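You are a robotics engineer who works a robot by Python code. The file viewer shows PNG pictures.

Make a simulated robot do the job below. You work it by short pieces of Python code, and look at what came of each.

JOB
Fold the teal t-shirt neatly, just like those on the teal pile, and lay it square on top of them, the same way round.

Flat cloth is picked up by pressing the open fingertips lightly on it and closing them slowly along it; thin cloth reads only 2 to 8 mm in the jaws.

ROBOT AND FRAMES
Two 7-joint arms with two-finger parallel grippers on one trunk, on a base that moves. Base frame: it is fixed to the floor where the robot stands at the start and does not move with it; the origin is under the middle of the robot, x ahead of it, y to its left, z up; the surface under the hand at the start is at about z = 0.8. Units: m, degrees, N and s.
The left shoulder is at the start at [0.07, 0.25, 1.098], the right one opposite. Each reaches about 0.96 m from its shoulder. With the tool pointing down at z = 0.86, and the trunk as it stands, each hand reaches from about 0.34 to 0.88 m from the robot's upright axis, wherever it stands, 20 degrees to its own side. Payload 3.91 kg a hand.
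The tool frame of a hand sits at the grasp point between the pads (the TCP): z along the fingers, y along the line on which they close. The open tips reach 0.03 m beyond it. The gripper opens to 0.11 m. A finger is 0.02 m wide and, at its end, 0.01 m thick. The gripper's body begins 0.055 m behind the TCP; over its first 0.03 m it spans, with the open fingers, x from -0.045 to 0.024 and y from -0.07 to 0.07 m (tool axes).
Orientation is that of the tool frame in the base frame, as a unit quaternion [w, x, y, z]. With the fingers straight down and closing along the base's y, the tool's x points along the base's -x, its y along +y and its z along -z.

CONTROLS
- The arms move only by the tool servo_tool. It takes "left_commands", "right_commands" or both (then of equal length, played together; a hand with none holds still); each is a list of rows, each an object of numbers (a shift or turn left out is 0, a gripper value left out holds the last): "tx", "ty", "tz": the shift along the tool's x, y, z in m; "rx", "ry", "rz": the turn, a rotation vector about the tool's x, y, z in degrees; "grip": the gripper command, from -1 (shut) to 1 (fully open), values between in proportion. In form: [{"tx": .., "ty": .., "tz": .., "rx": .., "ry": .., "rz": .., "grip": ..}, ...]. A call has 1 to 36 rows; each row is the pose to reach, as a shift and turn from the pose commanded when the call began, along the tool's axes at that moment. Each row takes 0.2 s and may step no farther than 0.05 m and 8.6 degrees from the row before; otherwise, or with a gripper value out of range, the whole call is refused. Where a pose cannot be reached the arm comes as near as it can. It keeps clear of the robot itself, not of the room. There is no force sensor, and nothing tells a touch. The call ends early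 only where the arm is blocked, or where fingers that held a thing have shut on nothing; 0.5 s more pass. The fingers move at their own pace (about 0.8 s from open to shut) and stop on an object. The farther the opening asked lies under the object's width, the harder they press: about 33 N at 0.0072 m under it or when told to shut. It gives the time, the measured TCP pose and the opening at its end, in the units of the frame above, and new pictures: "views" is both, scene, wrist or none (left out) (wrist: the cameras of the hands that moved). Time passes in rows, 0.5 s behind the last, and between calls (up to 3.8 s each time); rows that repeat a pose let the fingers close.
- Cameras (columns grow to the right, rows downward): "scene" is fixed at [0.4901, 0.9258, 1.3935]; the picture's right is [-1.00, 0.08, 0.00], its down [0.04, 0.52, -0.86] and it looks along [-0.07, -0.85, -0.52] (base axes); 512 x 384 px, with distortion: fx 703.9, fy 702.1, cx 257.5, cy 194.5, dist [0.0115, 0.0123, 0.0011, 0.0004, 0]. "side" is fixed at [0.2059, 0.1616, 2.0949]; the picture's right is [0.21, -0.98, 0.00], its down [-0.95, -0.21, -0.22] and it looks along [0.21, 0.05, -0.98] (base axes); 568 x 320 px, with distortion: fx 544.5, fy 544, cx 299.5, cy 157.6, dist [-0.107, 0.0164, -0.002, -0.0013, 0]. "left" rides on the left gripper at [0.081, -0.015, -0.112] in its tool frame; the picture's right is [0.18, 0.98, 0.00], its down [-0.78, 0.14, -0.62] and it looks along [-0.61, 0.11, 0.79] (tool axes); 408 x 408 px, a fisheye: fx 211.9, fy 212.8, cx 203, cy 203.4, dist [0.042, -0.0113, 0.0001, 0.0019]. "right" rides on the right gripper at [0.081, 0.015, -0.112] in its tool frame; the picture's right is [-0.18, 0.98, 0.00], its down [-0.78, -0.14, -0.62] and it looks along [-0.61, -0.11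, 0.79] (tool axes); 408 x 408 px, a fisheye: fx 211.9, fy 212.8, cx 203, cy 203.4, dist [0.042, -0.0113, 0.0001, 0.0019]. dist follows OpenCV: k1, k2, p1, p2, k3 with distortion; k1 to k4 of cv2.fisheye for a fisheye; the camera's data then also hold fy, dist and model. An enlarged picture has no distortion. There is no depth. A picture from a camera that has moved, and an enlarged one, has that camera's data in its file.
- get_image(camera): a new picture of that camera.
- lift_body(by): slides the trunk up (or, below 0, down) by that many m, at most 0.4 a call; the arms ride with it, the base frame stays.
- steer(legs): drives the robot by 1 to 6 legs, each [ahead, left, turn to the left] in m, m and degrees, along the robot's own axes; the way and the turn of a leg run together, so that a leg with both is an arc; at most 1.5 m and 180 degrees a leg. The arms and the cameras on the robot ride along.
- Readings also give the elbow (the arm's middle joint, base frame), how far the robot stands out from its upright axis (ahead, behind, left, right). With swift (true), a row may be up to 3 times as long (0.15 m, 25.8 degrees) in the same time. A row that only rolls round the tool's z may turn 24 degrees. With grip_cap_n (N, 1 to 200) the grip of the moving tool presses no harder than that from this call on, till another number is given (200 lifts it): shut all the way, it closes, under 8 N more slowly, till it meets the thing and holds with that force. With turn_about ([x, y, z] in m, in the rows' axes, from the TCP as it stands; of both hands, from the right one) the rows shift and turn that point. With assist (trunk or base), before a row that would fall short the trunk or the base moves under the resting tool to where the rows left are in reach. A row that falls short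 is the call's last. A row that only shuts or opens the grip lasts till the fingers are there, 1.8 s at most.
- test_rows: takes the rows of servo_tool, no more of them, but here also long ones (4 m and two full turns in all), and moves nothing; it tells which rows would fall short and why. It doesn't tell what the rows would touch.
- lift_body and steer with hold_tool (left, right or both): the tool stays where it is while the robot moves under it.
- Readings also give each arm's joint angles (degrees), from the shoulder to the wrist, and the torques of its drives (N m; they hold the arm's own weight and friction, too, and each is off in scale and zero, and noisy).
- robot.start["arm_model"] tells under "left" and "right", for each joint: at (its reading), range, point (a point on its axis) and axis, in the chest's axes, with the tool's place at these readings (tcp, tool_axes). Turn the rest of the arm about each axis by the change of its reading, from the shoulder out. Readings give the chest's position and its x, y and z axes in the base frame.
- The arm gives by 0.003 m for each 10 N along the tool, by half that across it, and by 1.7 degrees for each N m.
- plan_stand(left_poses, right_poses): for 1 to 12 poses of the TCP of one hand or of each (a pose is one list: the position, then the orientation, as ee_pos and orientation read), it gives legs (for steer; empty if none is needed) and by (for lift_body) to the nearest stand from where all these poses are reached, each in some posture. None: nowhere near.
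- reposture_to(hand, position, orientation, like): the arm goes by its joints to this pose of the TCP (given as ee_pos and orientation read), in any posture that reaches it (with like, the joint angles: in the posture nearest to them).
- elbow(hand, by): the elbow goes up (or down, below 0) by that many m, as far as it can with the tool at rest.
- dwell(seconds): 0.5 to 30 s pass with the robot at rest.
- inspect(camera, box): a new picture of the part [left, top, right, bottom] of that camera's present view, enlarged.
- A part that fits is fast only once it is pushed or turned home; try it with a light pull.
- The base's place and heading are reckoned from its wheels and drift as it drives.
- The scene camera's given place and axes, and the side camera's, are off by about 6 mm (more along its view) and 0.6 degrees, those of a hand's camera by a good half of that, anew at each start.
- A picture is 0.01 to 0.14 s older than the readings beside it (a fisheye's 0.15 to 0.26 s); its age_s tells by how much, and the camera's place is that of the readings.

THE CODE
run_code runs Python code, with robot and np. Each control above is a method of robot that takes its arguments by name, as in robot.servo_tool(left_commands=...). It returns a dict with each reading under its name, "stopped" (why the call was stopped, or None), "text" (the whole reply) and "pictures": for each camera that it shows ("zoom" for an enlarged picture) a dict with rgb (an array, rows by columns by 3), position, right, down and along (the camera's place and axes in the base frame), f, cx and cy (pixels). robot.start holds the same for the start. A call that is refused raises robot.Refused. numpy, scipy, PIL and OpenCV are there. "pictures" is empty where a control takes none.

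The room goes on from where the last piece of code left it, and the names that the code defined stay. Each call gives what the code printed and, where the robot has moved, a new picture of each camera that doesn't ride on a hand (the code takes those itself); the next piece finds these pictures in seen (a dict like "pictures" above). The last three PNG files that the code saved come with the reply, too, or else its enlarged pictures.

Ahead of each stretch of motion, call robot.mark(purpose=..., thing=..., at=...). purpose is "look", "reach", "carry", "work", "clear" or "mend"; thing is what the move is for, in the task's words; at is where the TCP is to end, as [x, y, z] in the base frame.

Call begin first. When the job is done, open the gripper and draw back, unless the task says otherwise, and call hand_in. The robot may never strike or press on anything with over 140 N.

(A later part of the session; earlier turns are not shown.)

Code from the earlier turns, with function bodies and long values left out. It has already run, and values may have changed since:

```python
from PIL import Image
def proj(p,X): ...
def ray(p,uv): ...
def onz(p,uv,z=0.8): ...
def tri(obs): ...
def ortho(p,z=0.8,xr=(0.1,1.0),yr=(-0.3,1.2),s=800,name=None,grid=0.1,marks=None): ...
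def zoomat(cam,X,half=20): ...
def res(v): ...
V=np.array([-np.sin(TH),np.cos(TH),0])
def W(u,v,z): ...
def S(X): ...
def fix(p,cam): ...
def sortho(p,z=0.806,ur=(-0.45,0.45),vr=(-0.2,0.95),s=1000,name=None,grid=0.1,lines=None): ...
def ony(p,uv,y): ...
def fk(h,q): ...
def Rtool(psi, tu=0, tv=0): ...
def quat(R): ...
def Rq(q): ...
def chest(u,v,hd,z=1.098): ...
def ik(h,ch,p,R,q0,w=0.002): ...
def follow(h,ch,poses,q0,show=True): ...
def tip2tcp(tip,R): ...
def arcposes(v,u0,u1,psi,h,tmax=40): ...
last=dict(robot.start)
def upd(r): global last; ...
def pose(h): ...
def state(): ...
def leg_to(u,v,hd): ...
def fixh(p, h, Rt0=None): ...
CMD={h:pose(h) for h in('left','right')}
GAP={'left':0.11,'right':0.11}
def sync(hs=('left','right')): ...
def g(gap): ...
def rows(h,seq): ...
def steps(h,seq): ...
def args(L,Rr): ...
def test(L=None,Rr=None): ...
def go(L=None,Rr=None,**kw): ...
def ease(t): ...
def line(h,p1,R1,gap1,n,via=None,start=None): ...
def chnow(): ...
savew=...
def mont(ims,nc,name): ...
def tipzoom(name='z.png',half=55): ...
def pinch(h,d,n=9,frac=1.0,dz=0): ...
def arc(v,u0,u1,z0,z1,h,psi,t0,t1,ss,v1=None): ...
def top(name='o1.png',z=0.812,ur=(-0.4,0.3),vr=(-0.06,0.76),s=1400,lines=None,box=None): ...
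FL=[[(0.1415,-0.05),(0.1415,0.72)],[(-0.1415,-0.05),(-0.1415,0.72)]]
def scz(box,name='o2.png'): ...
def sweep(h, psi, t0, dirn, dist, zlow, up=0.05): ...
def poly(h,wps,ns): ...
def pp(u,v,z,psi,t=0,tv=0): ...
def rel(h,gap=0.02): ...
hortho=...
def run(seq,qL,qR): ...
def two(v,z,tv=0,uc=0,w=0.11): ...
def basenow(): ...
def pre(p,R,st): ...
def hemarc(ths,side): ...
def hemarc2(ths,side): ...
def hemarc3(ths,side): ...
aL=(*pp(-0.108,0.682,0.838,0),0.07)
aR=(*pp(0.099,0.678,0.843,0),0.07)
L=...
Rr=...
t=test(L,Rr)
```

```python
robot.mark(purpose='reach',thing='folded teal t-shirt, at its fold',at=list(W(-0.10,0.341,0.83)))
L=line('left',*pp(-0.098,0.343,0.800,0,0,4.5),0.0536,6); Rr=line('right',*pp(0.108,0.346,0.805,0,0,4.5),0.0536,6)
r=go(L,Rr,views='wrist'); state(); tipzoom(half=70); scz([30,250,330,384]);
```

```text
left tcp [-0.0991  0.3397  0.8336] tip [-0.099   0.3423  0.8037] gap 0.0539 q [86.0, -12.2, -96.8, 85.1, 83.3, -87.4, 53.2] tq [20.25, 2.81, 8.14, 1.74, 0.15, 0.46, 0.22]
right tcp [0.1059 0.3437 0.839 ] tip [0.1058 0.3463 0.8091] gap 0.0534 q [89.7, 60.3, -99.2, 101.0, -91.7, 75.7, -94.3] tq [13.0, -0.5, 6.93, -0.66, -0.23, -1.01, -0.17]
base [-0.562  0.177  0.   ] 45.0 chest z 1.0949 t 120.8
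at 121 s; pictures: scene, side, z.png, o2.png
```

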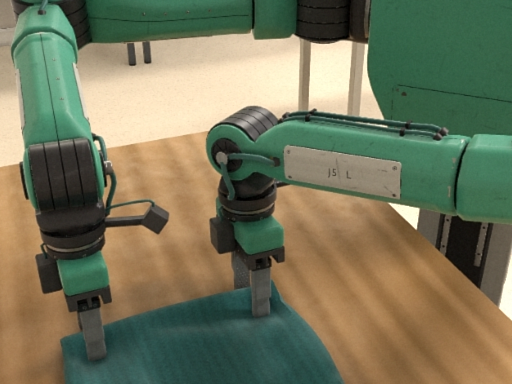

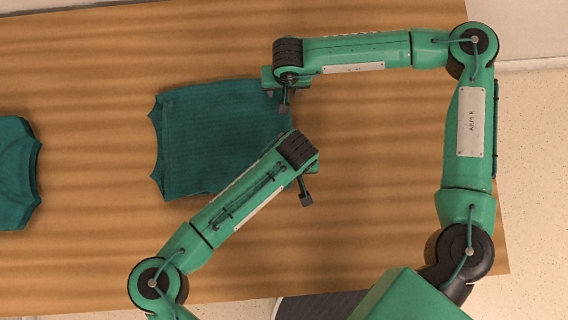

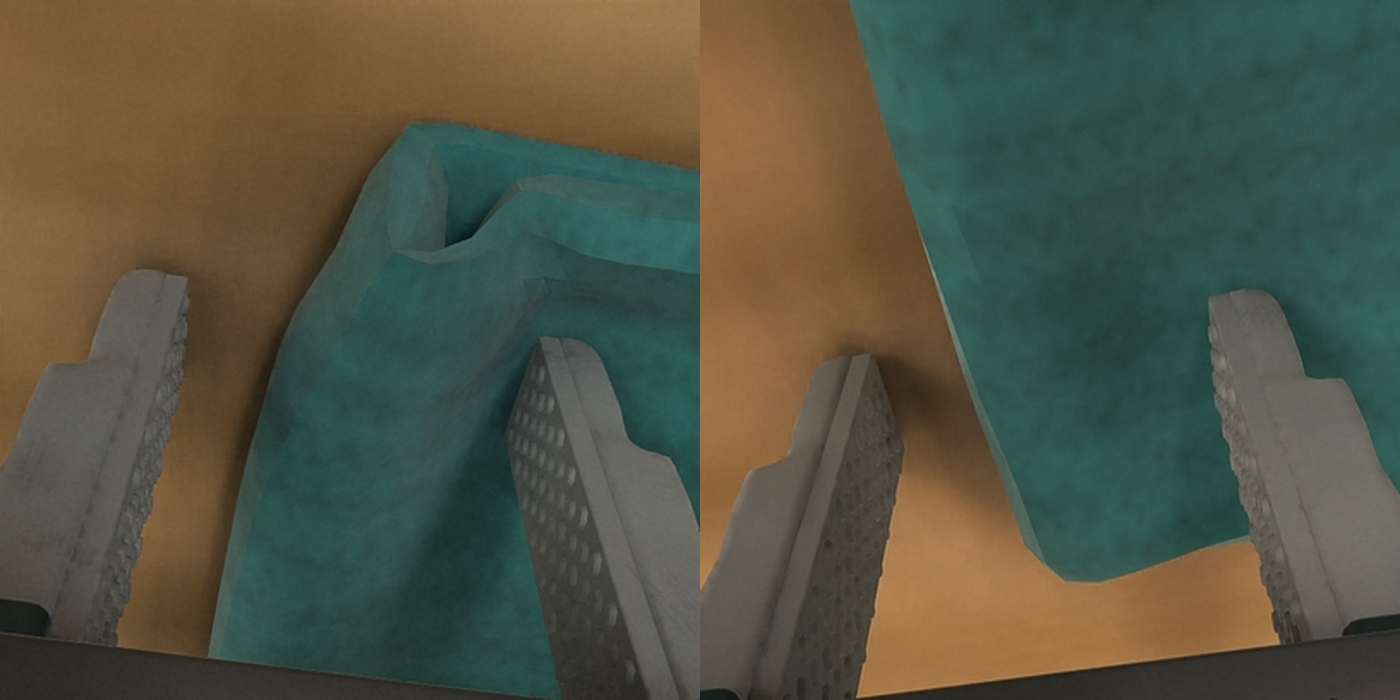

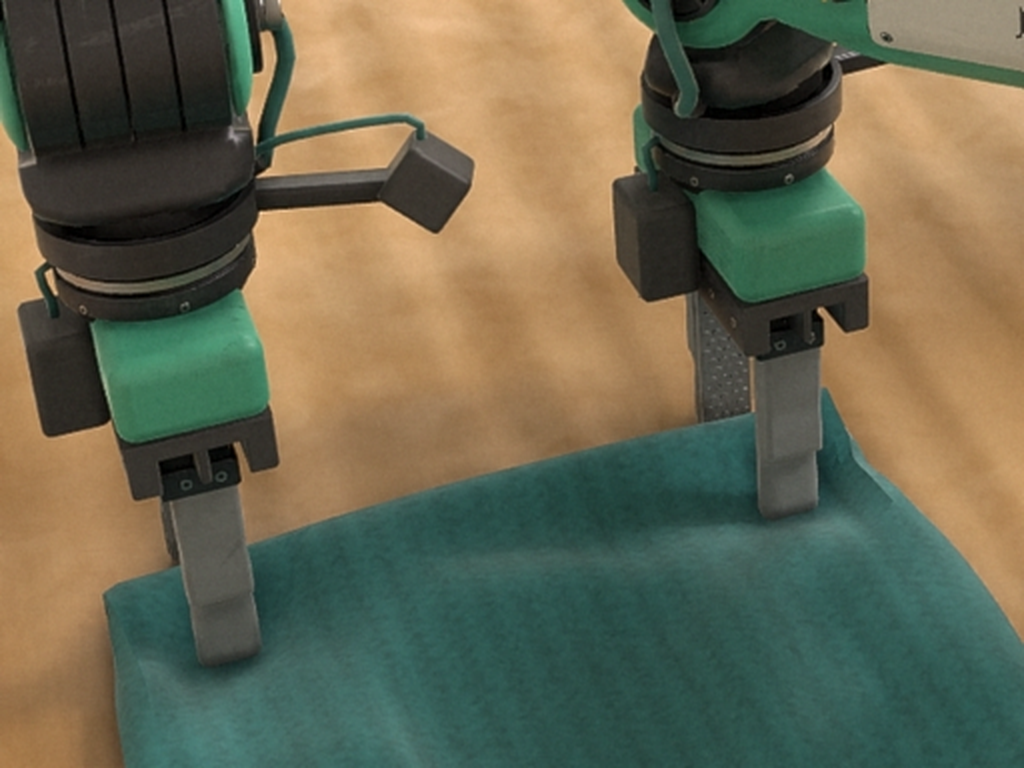

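```python
def pinch2(h,d,n=8,gmin=0.013):
    p0,R0=CMD[h]; g0=GAP[h]; out=[]
    for i in range(1,n+1):
        gap=g0*(1-i/n); out.append((p0+d*(g0-max(gap,gmin))/2,R0,gap))
    return out+[out[-1]]
d=V*np.cos(np.radians(4.5))+np.array([0,0,np.sin(np.radians(4.5))])
robot.mark(purpose='work',thing='folded teal t-shirt: grip the fold',at=list(W(-0.098,0.361,0.832)))
r=go(pinch2('left',d),pinch2('right',d),views='wrist'); state(); tipzoom(half=70); scz([30,250,330,384]);
```

```text
left tcp [-0.0986  0.3592  0.836 ] tip [-0.0985  0.3614  0.8061] gap 0.0078 q [86.1, -10.0, -96.2, 85.6, 83.5, -87.3, 51.4] tq [20.7, 4.56, 7.43, 3.37, 0.07, -0.47, 0.25]
right tcp [0.1058 0.3638 0.8412] tip [0.1056 0.3663 0.8113] gap 0.0075 q [90.9, 57.3, -100.4, 98.7, -90.6, 75.7, -93.8] tq [14.38, -0.31, 6.95, -0.59, -0.5, -1.03, 0.03]
base [-0.562  0.177  0.   ] 45.0 chest z 1.0939 t 122.8
at 123 s; pictures: scene, side, z.png, o2.png
```

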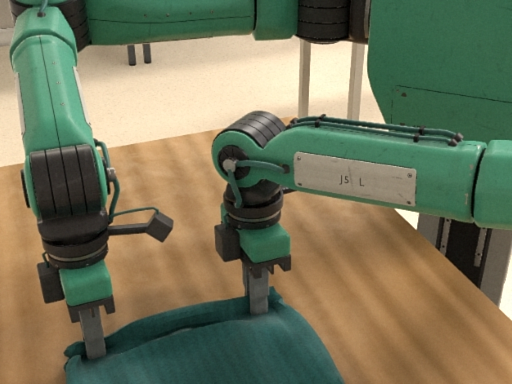

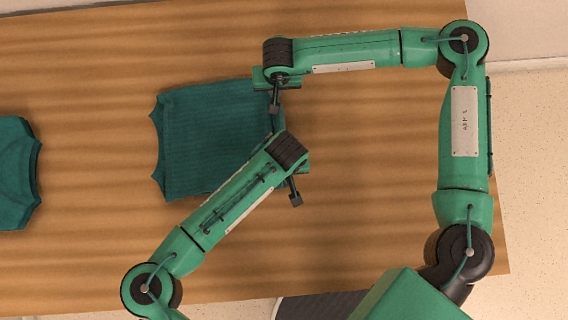

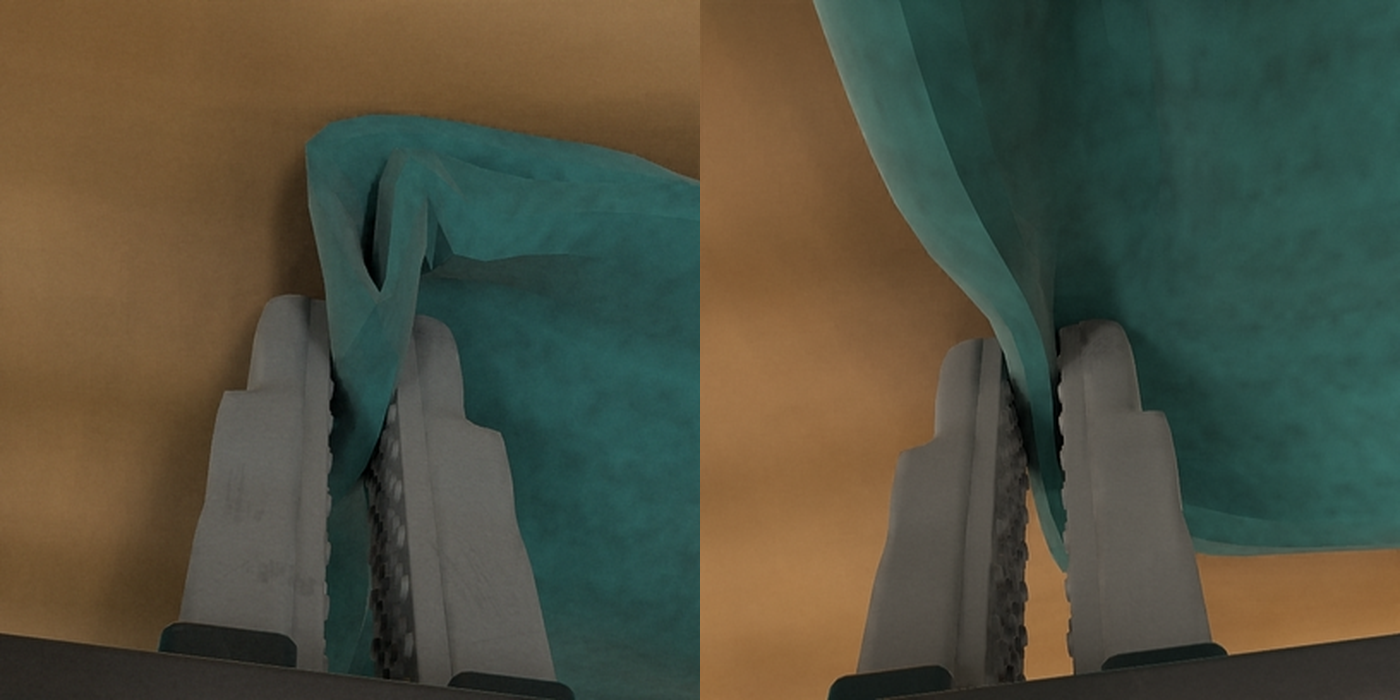

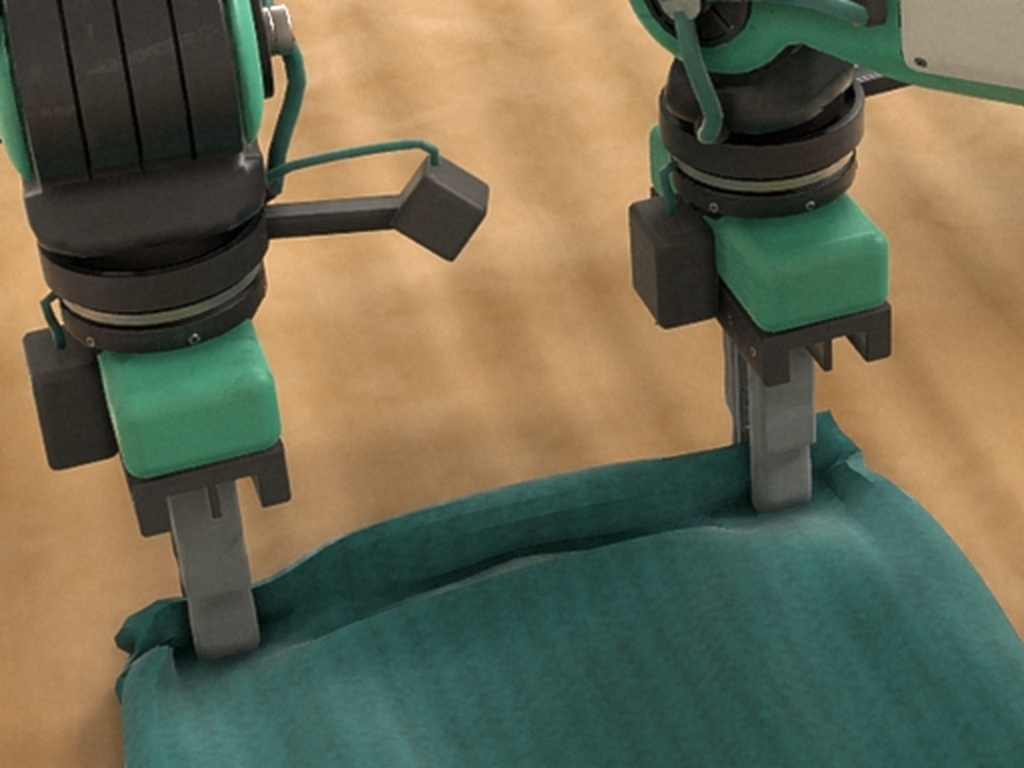

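```python
B1=(-0.562,0.177,45,1.095); B2=(-0.562,0.177,45,1.195); Cc=(-0.535,0.635,56,1.195)
seq=[('lift',B1,two(0.39,1.0,6,0.003,0.102)),('lift2',B1,two(0.39,1.075,8,0.003,0.102)),('body',B2,two(0.39,1.175,8,0.003,0.102)),
('pile0',Cc,two(0.95,1.17,8,-0.048,0.102)),('pile1',Cc,two(1.07,1.10,12,-0.048,0.102)),('pile1b',Cc,two(1.18,0.98,16,-0.048,0.102)),('pile2',Cc,two(1.26,0.885,18,-0.048,0.102)),('pile3',Cc,two(1.29,0.885,22,-0.048,0.102))]
run(seq,np.array(last['left_joint angles']),np.array(last['right_joint angles']));
```

```text
lift L [ 101.   -8.  -83.   83.   96. -101.   46.] 0.0 elb [-0.37  0.62  1.17] R [105.  53. -93.  93. -80.  92. -95.] 0.0 d 0.2
lift2 L [ 107.   -9.  -79.   78.   99. -107.   44.] 0.0 elb [-0.37  0.6   1.22] R [111.  51. -91.  89. -76.  98. -95.] 0.0 d 0.2
body L [ 107.   -9.  -79.   78.   99. -107.   44.] 0.0 elb [-0.37  0.6   1.32] R [111.  51. -91.  89. -76.  98. -95.] 0.0 d 0.2
pile0 L [ 106.   -4.  -78.   86.   98. -106.   35.] 0.0 elb [-0.45  1.12  1.31] R [112.  54. -91.  97. -76.  97. -80.] 0.0 d 0.2
pile1 L [ 101.    4.  -86.   84.   89. -101.   23.] 0.0 elb [-0.49  1.16  1.27] R [103.  42. -93.  84. -82.  85. -81.] 0.0 d 0.2
pile1b L [ 92.   9. -95.  78.  78. -90.  13.] 0.0 elb [-0.51  1.18  1.21] R [ 92.  29. -95.  67. -88.  71. -86.] 0.0 d 0.2
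pile2 L [ 86.   8. -99.  65.  72. -80.   5.] 0.0 elb [-0.51  1.18  1.16] R [ 83.  14. -95.  41. -87.  64. -97.] 0.0 d 0.2
pile3 L [  86.    8. -101.   62.   69.  -78.    3.] 0.0 elb [-0.51  1.18  1.16] R [  82.    9.  -93.   33.  -86.   60. -102.] 0.0 d 0.2
at 123 s; pictures: none, as the robot has not moved
```

```python
robot.mark(purpose='carry',thing='folded teal t-shirt to the teal pile',at=list(W(-0.147,1.25,0.915)))
L=line('left',*pp(-0.0985,0.39,1.075,0,0,8),0.0,12,via=W(-0.0985,0.40,0.94)); Rr=line('right',*pp(0.1075,0.394,1.080,0,0,8),0.0,12,via=W(0.1075,0.404,0.945))
t=test(L,Rr)
if 'short' not in t['text']:
    r=go(L,Rr); state()
    if not r['stopped'] and min(last['left_finger_gap'],last['right_finger_gap'])>0.003:
        r=upd(robot.lift_body(by=0.10)); sync(); state()
    r={'pictures':{h:robot.get_image(camera=h)['pictures'][h] for h in('left','right')}}; savew(r)
```

```text
steps (np.float64(0.029), np.float64(0.4)) (np.float64(0.029), np.float64(0.4))
every row is in reach
left tcp [-0.0998  0.3863  1.1046] tip [-0.0998  0.3906  1.0749] gap 0.007 q [113.4, -8.3, -84.9, 79.4, 106.5, -101.1, 44.3] tq [23.65, 8.23, 10.7, -0.97, 0.02, -0.3, 0.17]
right tcp [0.105  0.3919 1.1104] tip [0.105  0.396  1.0807] gap 0.007 q [111.5, 51.4, -90.1, 89.9, -75.9, 98.7, -94.7] tq [18.82, -4.66, 9.63, -2.57, -0.26, -0.83, -0.05]
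base [-0.562  0.177  0.   ] 45.0 chest z 1.0942 t 126.3
left tcp [-0.0993  0.387   1.2038] tip [-0.0993  0.3913  1.1741] gap 0.007 q [113.5, -8.3, -85.0, 79.5, 106.7, -101.0, 44.3] tq [24.62, 9.23, 11.46, -1.44, 0.06, -0.34, 0.22]
right tcp [0.1064 0.3917 1.2089] tip [0.1064 0.3958 1.1792] gap 0.007 q [111.5, 51.4, -90.2, 89.8, -75.9, 98.7, -94.8] tq [19.35, -4.78, 9.84, -2.36, -0.23, -0.86, -0.08]
base [-0.562  0.177  0.   ] 45.0 chest z 1.194 t 128.2
at 129 s; pictures: scene, side, w.png
```

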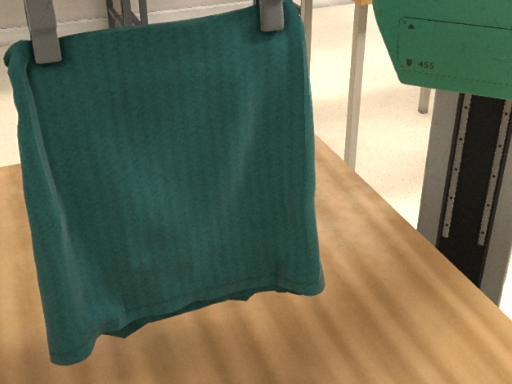

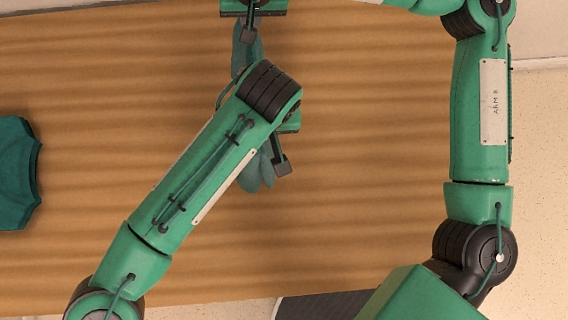

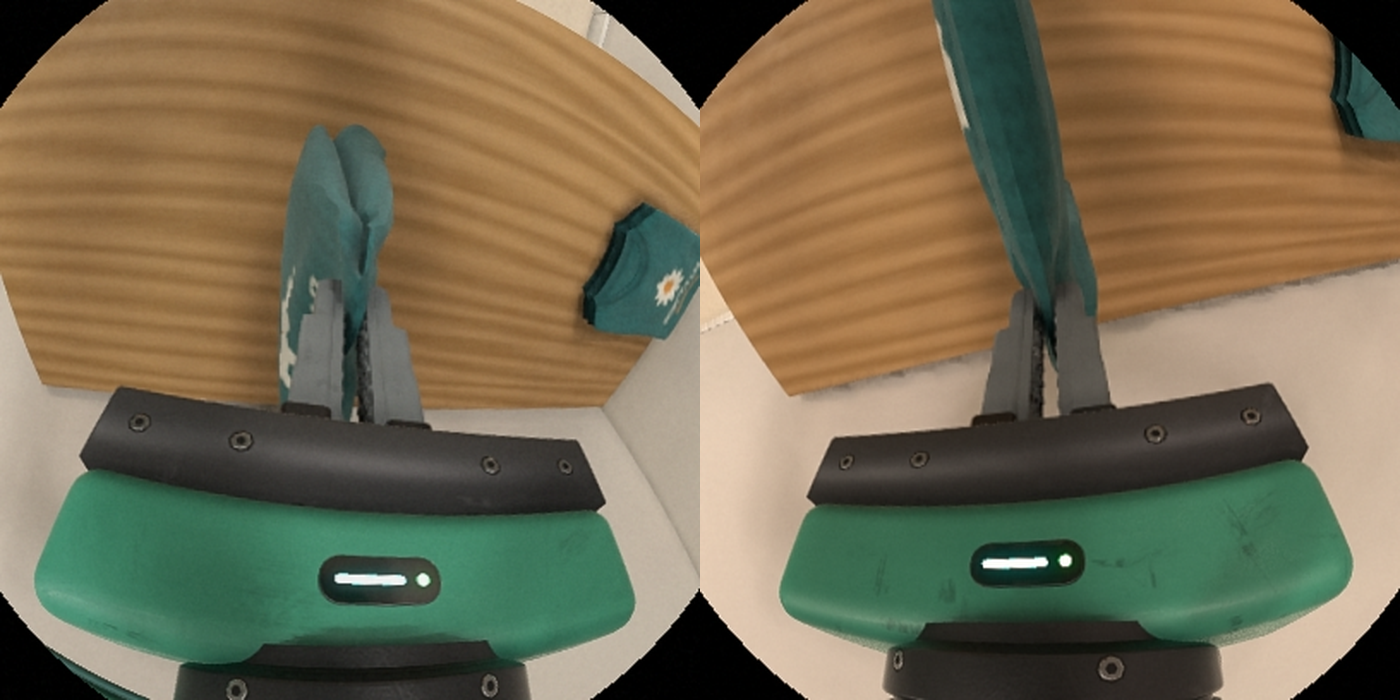

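```python
ps=fix(robot.get_image(camera='scene')['pictures']['scene'],'scene')
def onv(p,uv,v):
    d=ray(p,uv); t=(v-S(p['position'])[1])/(d@V); return S(p['position']+t*d)
for nm,uv in {'hemFar':(65,364),'tipFar':(125,337),'hemMid':(190,304),'tipNear':(246,301),'hemNear':(318,294),'fingerR':(47,63),'fingerL':(272,31),'topFar':(5,52)}.items():
    print(nm,[onv(ps,uv,v).round(3) for v in (0.38,0.41,0.44)])
scz([30,230,340,384]);
z=robot.inspect(camera='left',box=[140,55,250,165])['pictures']['zoom']
z2=robot.inspect(camera='left',box=[290,0,408,118])['pictures']['zoom']
mont([Image.fromarray(q['rgb']).resize((700,700),Image.LANCZOS) for q in(z,z2)],2,'z.png')
PLc=robot.get_image(camera='left')['pictures']['left']; Zp4=robot.inspect(camera='left',box=[330,110,408,205])['pictures']['zoom']
sortho(fixh(Zp4,'left'),z=0.86,ur=(-0.25,0.15),vr=(0.88,1.38),s=1600,grid=0.05,name='o1.png');
```

```text
hemFar [array([0.14 , 0.38 , 0.824]), array([0.141, 0.41 , 0.851]), array([0.142, 0.44 , 0.879])]
tipFar [array([0.071, 0.38 , 0.84 ]), array([0.075, 0.41 , 0.867]), array([0.079, 0.44 , 0.894])]
hemMid [array([-0.007,  0.38 ,  0.864]), array([0.001, 0.41 , 0.89 ]), array([0.009, 0.44 , 0.915])]
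tipNear [array([-0.076,  0.38 ,  0.847]), array([-0.065,  0.41 ,  0.873]), array([-0.054,  0.44 ,  0.9  ])]
hemNear [array([-0.173,  0.38 ,  0.828]), array([-0.157,  0.41 ,  0.855]), array([-0.141,  0.44 ,  0.883])]
fingerR [array([0.107, 0.38 , 1.173]), array([0.11 , 0.41 , 1.183]), array([0.112, 0.44 , 1.194])]
fingerL [array([-0.106,  0.38 ,  1.175]), array([-0.093,  0.41 ,  1.186]), array([-0.081,  0.44 ,  1.197])]
topFar [array([0.14 , 0.38 , 1.187]), array([0.141, 0.41 , 1.197]), array([0.141, 0.44 , 1.207])]
at 130 s; pictures: o2.png, z.png, o1.png
```

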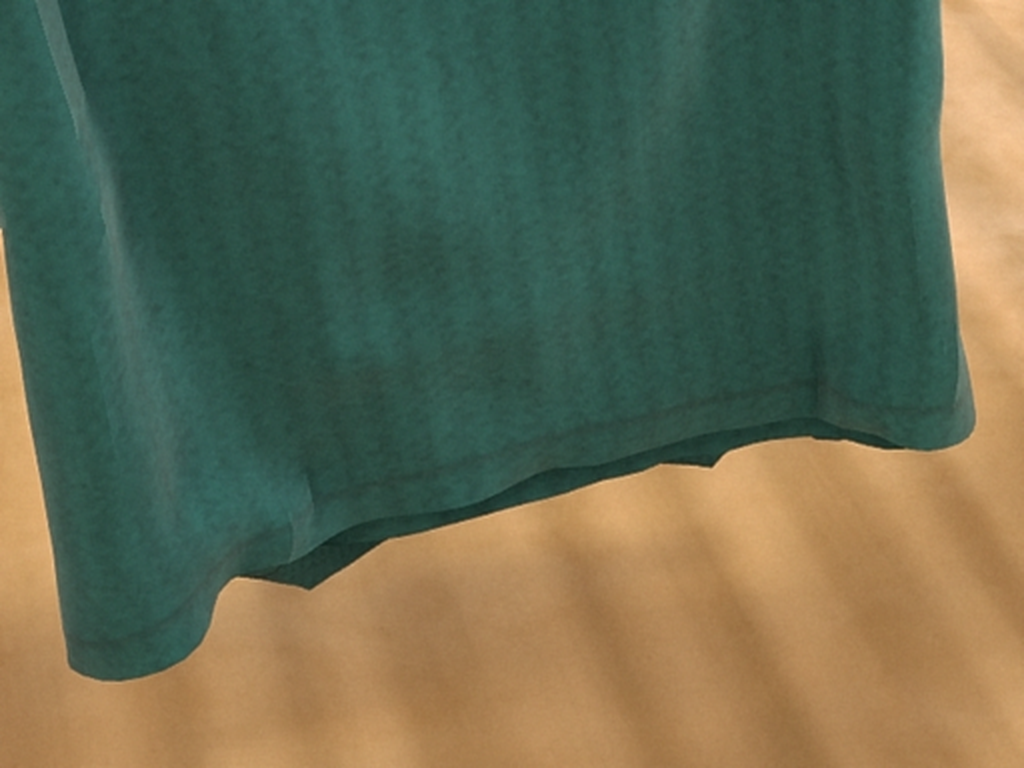

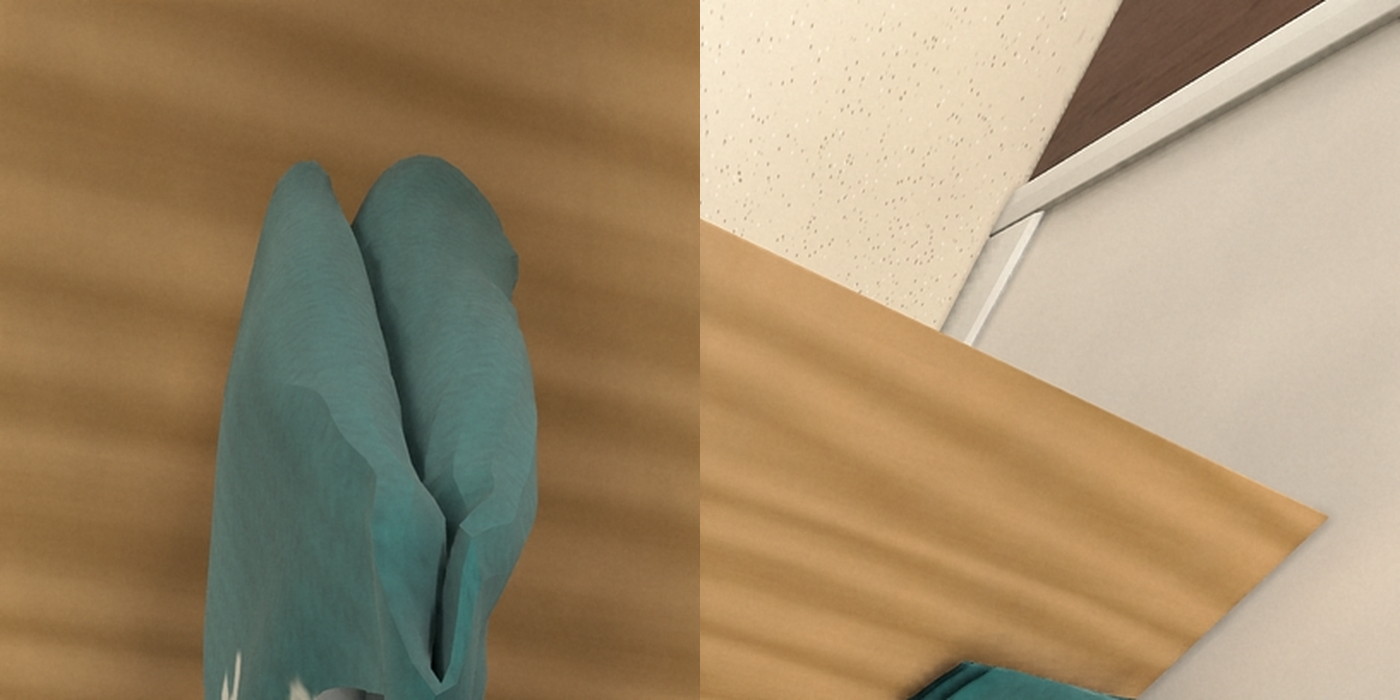

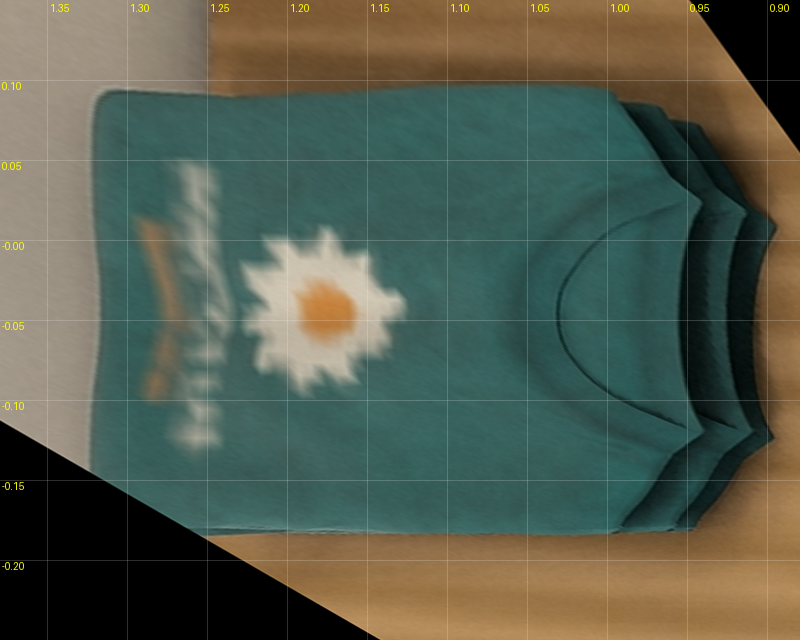

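```python
hl=pre(*pp(-0.150,0.915,1.185,0,0,8),Cc); hr=pre(*pp(0.056,0.917,1.190,0,0,8),Cc)
print(S(hl[0]),S(hr[0]))
L=line('left',*hl,0.0,4); Rr=line('right',*hr,0.0,4)
t=test(L,Rr)
if 'short' not in t['text']:
    r=go(L,Rr)
    lg=leg_to(*Cc[:3]); print(lg)
    r=upd(robot.steer(legs=[lg])); sync(); state()
    r={'pictures':{h:robot.get_image(camera=h)['pictures'][h] for h in('left','right')}}; savew(r)
```

```text
[-0.13172684  0.3747588   1.21470804] [0.07090249 0.33759221 1.21970804]
steps (np.float64(0.011), np.float64(3.3)) (np.float64(0.019), np.float64(3.3))
every row is in reach
[0.3712638409126439, 0.27059870171222566, 10.949999999999996]
left tcp [-0.1508  0.894   1.2158] tip [-0.1507  0.8981  1.1861] gap 0.007 q [113.8, -5.7, -81.8, 86.9, 107.0, -101.3, 38.7] tq [23.6, 9.28, 10.93, -0.98, -0.07, -0.34, 0.18]
right tcp [0.0549 0.8939 1.2213] tip [0.055  0.8982 1.1916] gap 0.007 q [114.3, 59.0, -88.6, 101.7, -74.5, 100.8, -78.5] tq [15.7, -7.13, 9.28, -3.05, -0.43, -0.9, -0.06]
base [-0.539  0.627  0.   ] 55.2 chest z 1.1938 t 134.0
at 135 s; pictures: scene, side, w.png
```

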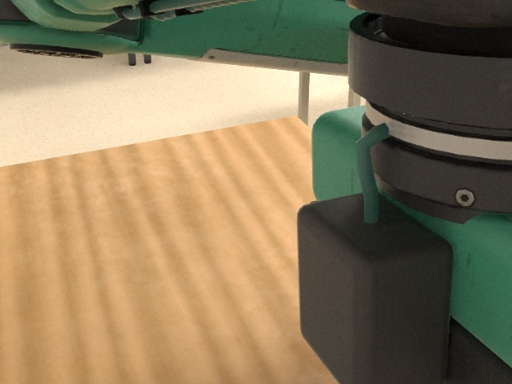

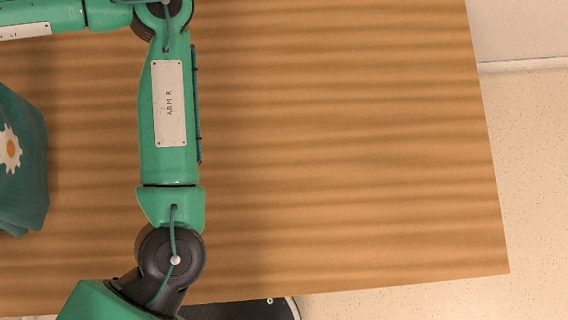

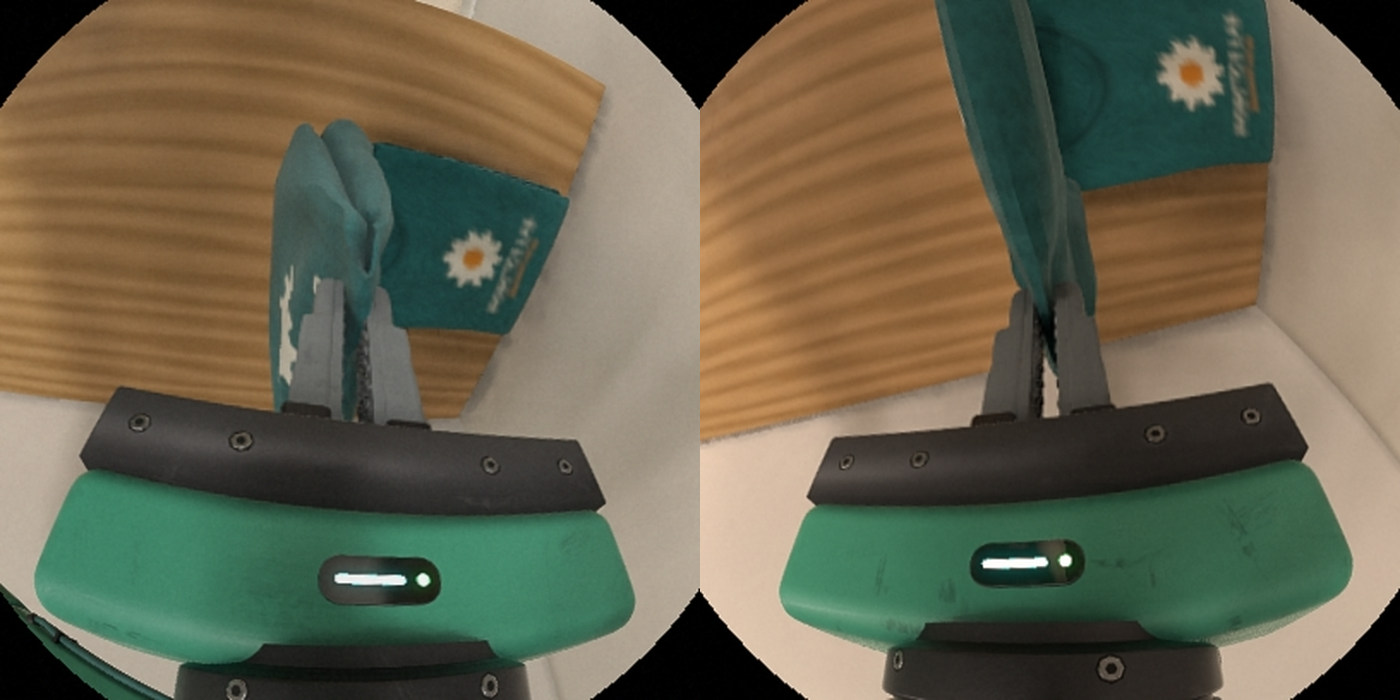

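```python
PLd=r['pictures']['left']; PRd=r['pictures']['right']
ZLd=robot.inspect(camera='left',box=[205,70,350,215])['pictures']['zoom']; ZRd=robot.inspect(camera='right',box=[190,0,345,125])['pictures']['zoom']
PILE=[[(-0.184,0.985),(-0.184,1.30),(0.093,1.30),(0.093,0.985)]]
mont([sortho(fixh(z,h),z=0.86,ur=(-0.25,0.15),vr=(0.9,1.36),s=1500,grid=0.05,lines=PILE) for z,h in((ZLd,'left'),(ZRd,'right'))],2,'o1.png')
mont([sortho(fixh(z,h),z=0.803,ur=(-0.45,0.6),vr=(0.9,1.6),s=900,grid=0.05) for z,h in((PLd,'left'),(PRd,'right'))],2,'o2.png')
print(S(PLd['position']),S(PRd['position']))
```

```text
[-0.2330964   0.86769475  1.3241    ] [-0.02475317  0.89406497  1.3339    ]
at 137 s; pictures: o1.png, o2.png
```

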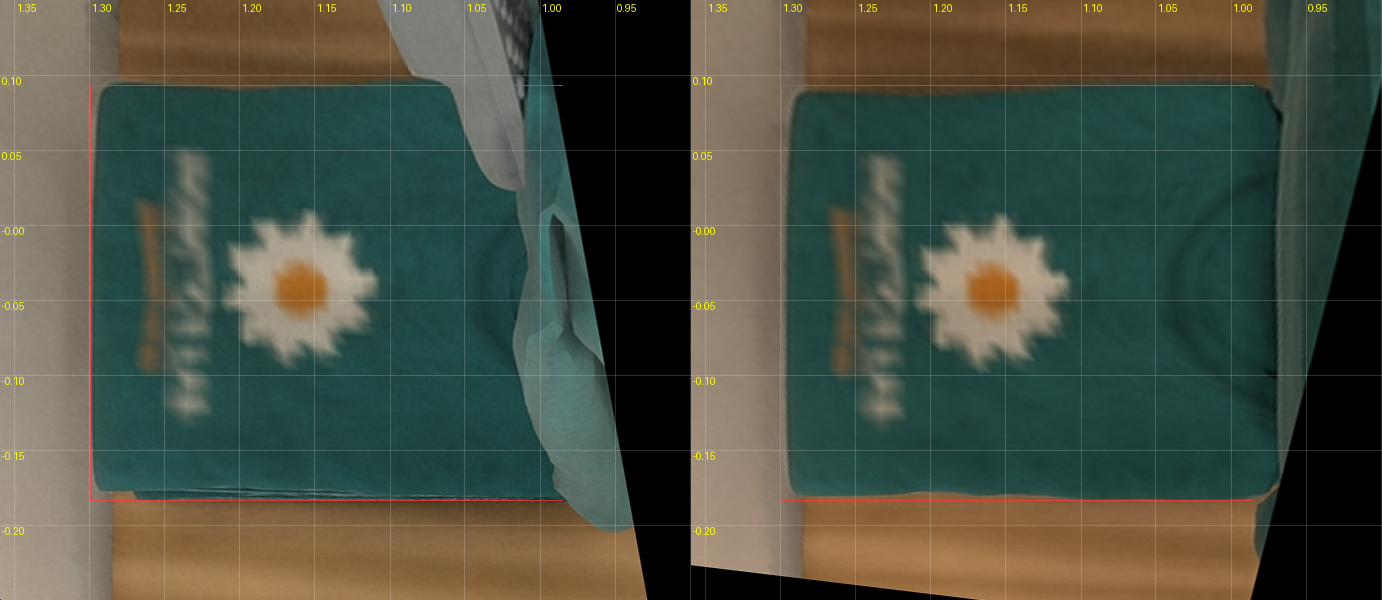

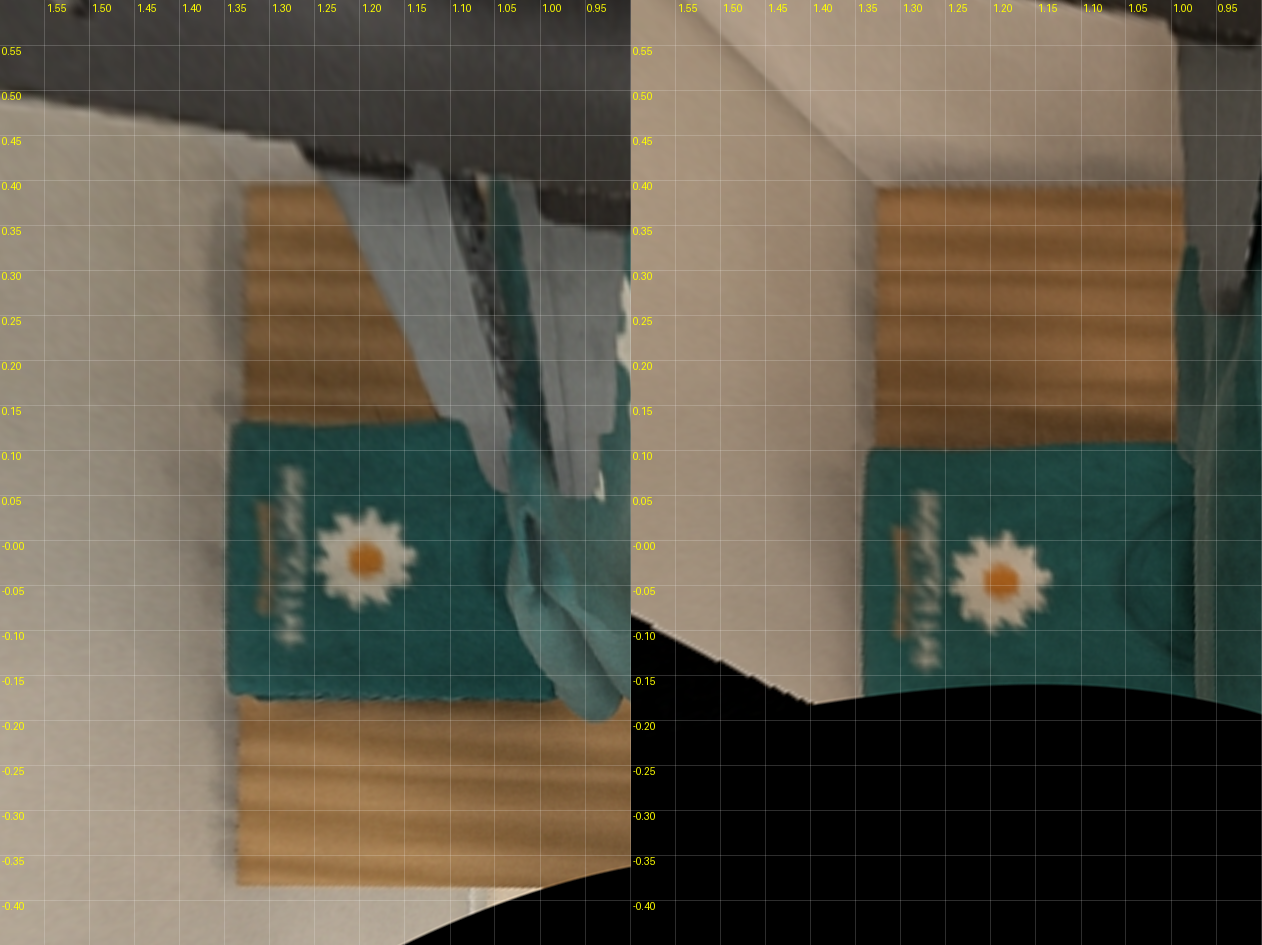

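```python
def lay(xs,side):
    out=[]
    for x,z in xs:
        tv=8+9*np.clip(x/0.27,0,1)
        out.append((*pp(-0.146 if side<0 else 0.060,0.975+x,(0.859 if side<0 else 0.864)+z,0,0,tv),0.0))
    return out
p1=[(-0.074,0.315),(-0.067,0.30),(-0.055,0.289),(-0.038,0.284),(-0.018,0.282),(0.003,0.279),(0.025,0.275),(0.047,0.268),(0.068,0.259),(0.088,0.248),(0.107,0.235),(0.125,0.22),(0.139,0.207),(0.15,0.195)]
p2=[(0.162,0.181),(0.178,0.162),(0.195,0.14),(0.212,0.117),(0.228,0.095),(0.243,0.074),(0.256,0.055),(0.266,0.04),(0.272,0.03),(0.275,0.025)]
t=test(lay(p1+p2,-1),lay(p1+p2,1))
if 'short' not in t['text']:
    robot.mark(purpose='carry',thing='folded teal t-shirt onto the teal pile',at=list(lay(p2,-1)[-1][0]))
    r=go(lay(p1,-1),lay(p1,1),views='wrist'); state(); savew(r); print(S(np.array(last['left_elbow'])))
    z=robot.inspect(camera='side',box=[0,90,110,250])['pictures']['zoom']
    sortho(fix(z,'side'),z=0.865,ur=(-0.24,0.15),vr=(0.86,1.08),s=2200,grid=0.05,name='o1.png',lines=PILE)
```

```text
steps (np.float64(0.028), np.float64(0.7)) (np.float64(0.028), np.float64(0.9))
every row is in reach
left tcp [-0.146   1.12    1.0825] tip [-0.146   1.1265  1.0532] gap 0.007 q [101.7, 7.8, -94.6, 81.5, 89.6, -92.6, 17.6] tq [28.54, 6.05, 10.81, 0.21, -0.23, -0.27, 0.1]
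right tcp [0.0595 1.1202 1.0865] tip [0.0596 1.1268 1.0572] gap 0.007 q [98.8, 33.7, -92.6, 73.9, -85.2, 81.4, -84.4] tq [25.75, 0.59, 9.88, -1.72, -0.58, -1.07, -0.04]
base [-0.539  0.627  0.   ] 55.2 chest z 1.1949 t 139.9
[-0.5095468   1.16757891  1.2752    ]
at 140 s; pictures: scene, side, w.png, o1.png
```

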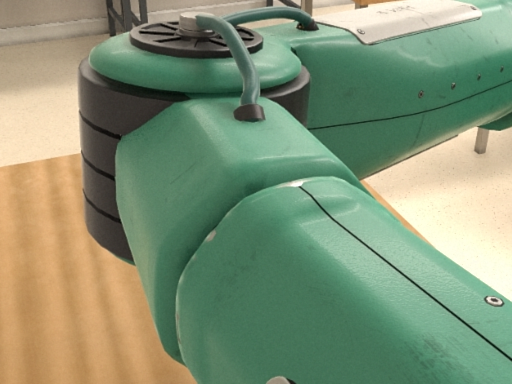

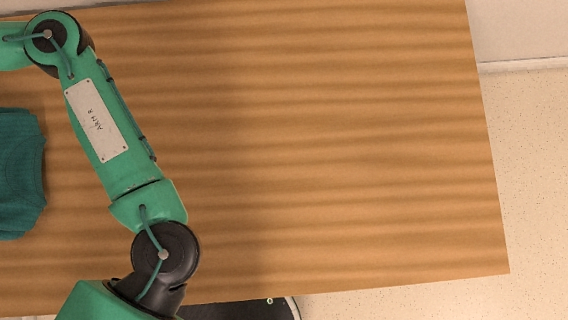

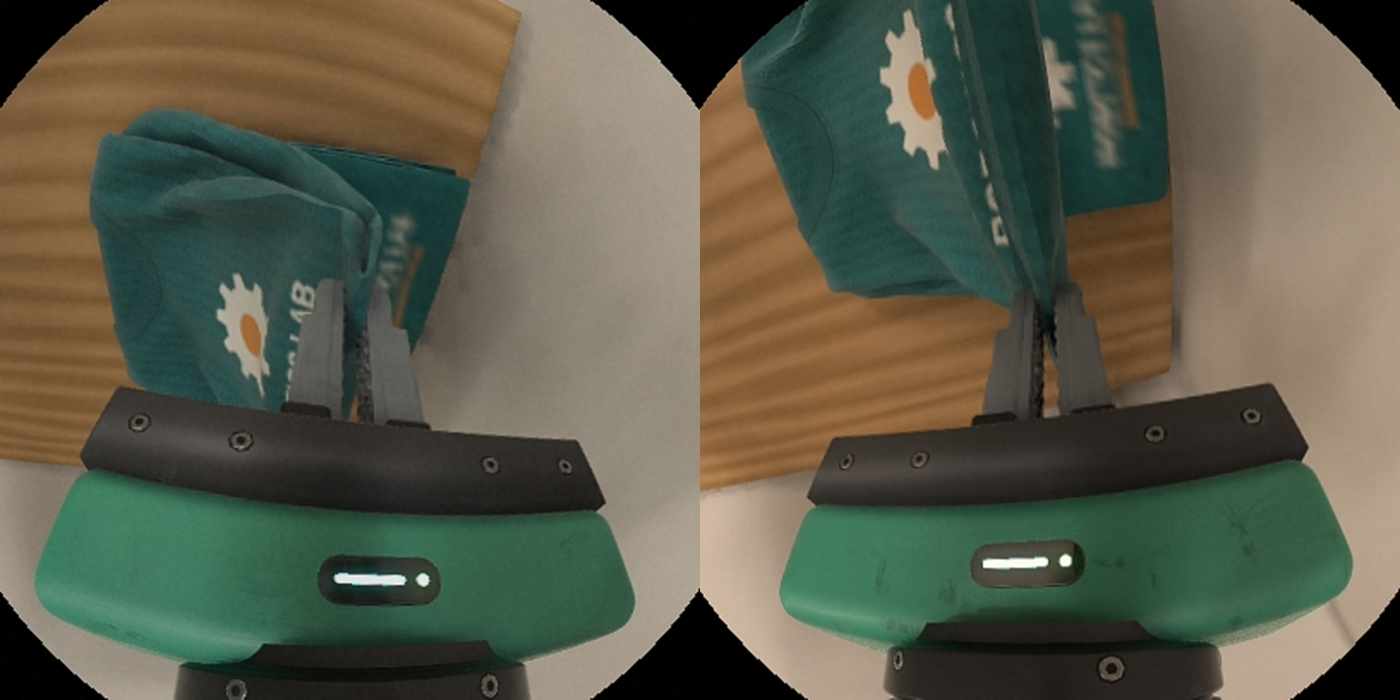

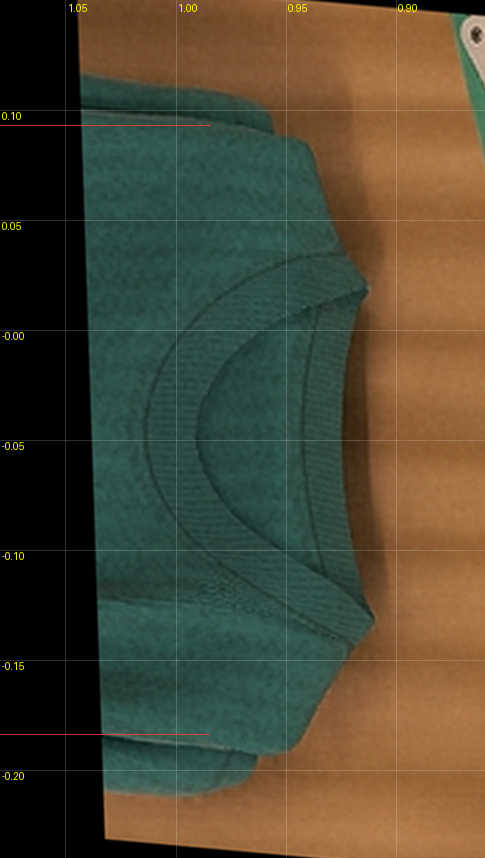

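```python
a=robot.inspect(camera='left',box=[45,50,225,170])['pictures']['zoom']; b=robot.inspect(camera='right',box=[50,90,210,200])['pictures']['zoom']
mont([Image.fromarray(q['rgb']).resize((800,800),Image.LANCZOS) for q in(a,b)],2,'z.png')
hortho(zl=0.868,url=(-0.26,0.16),vrl=(0.88,1.34),urr=(-0.26,0.16),vrr=(0.88,1.34),s=1500)
z=robot.inspect(camera='side',box=[0,100,60,245])['pictures']['zoom']; Image.fromarray(z['rgb']).resize((1420,800),Image.LANCZOS).crop((450,0,1000,800)).save('o1.png')
```

```text
at 140 s; pictures: z.png, o2.png, o1.png
```

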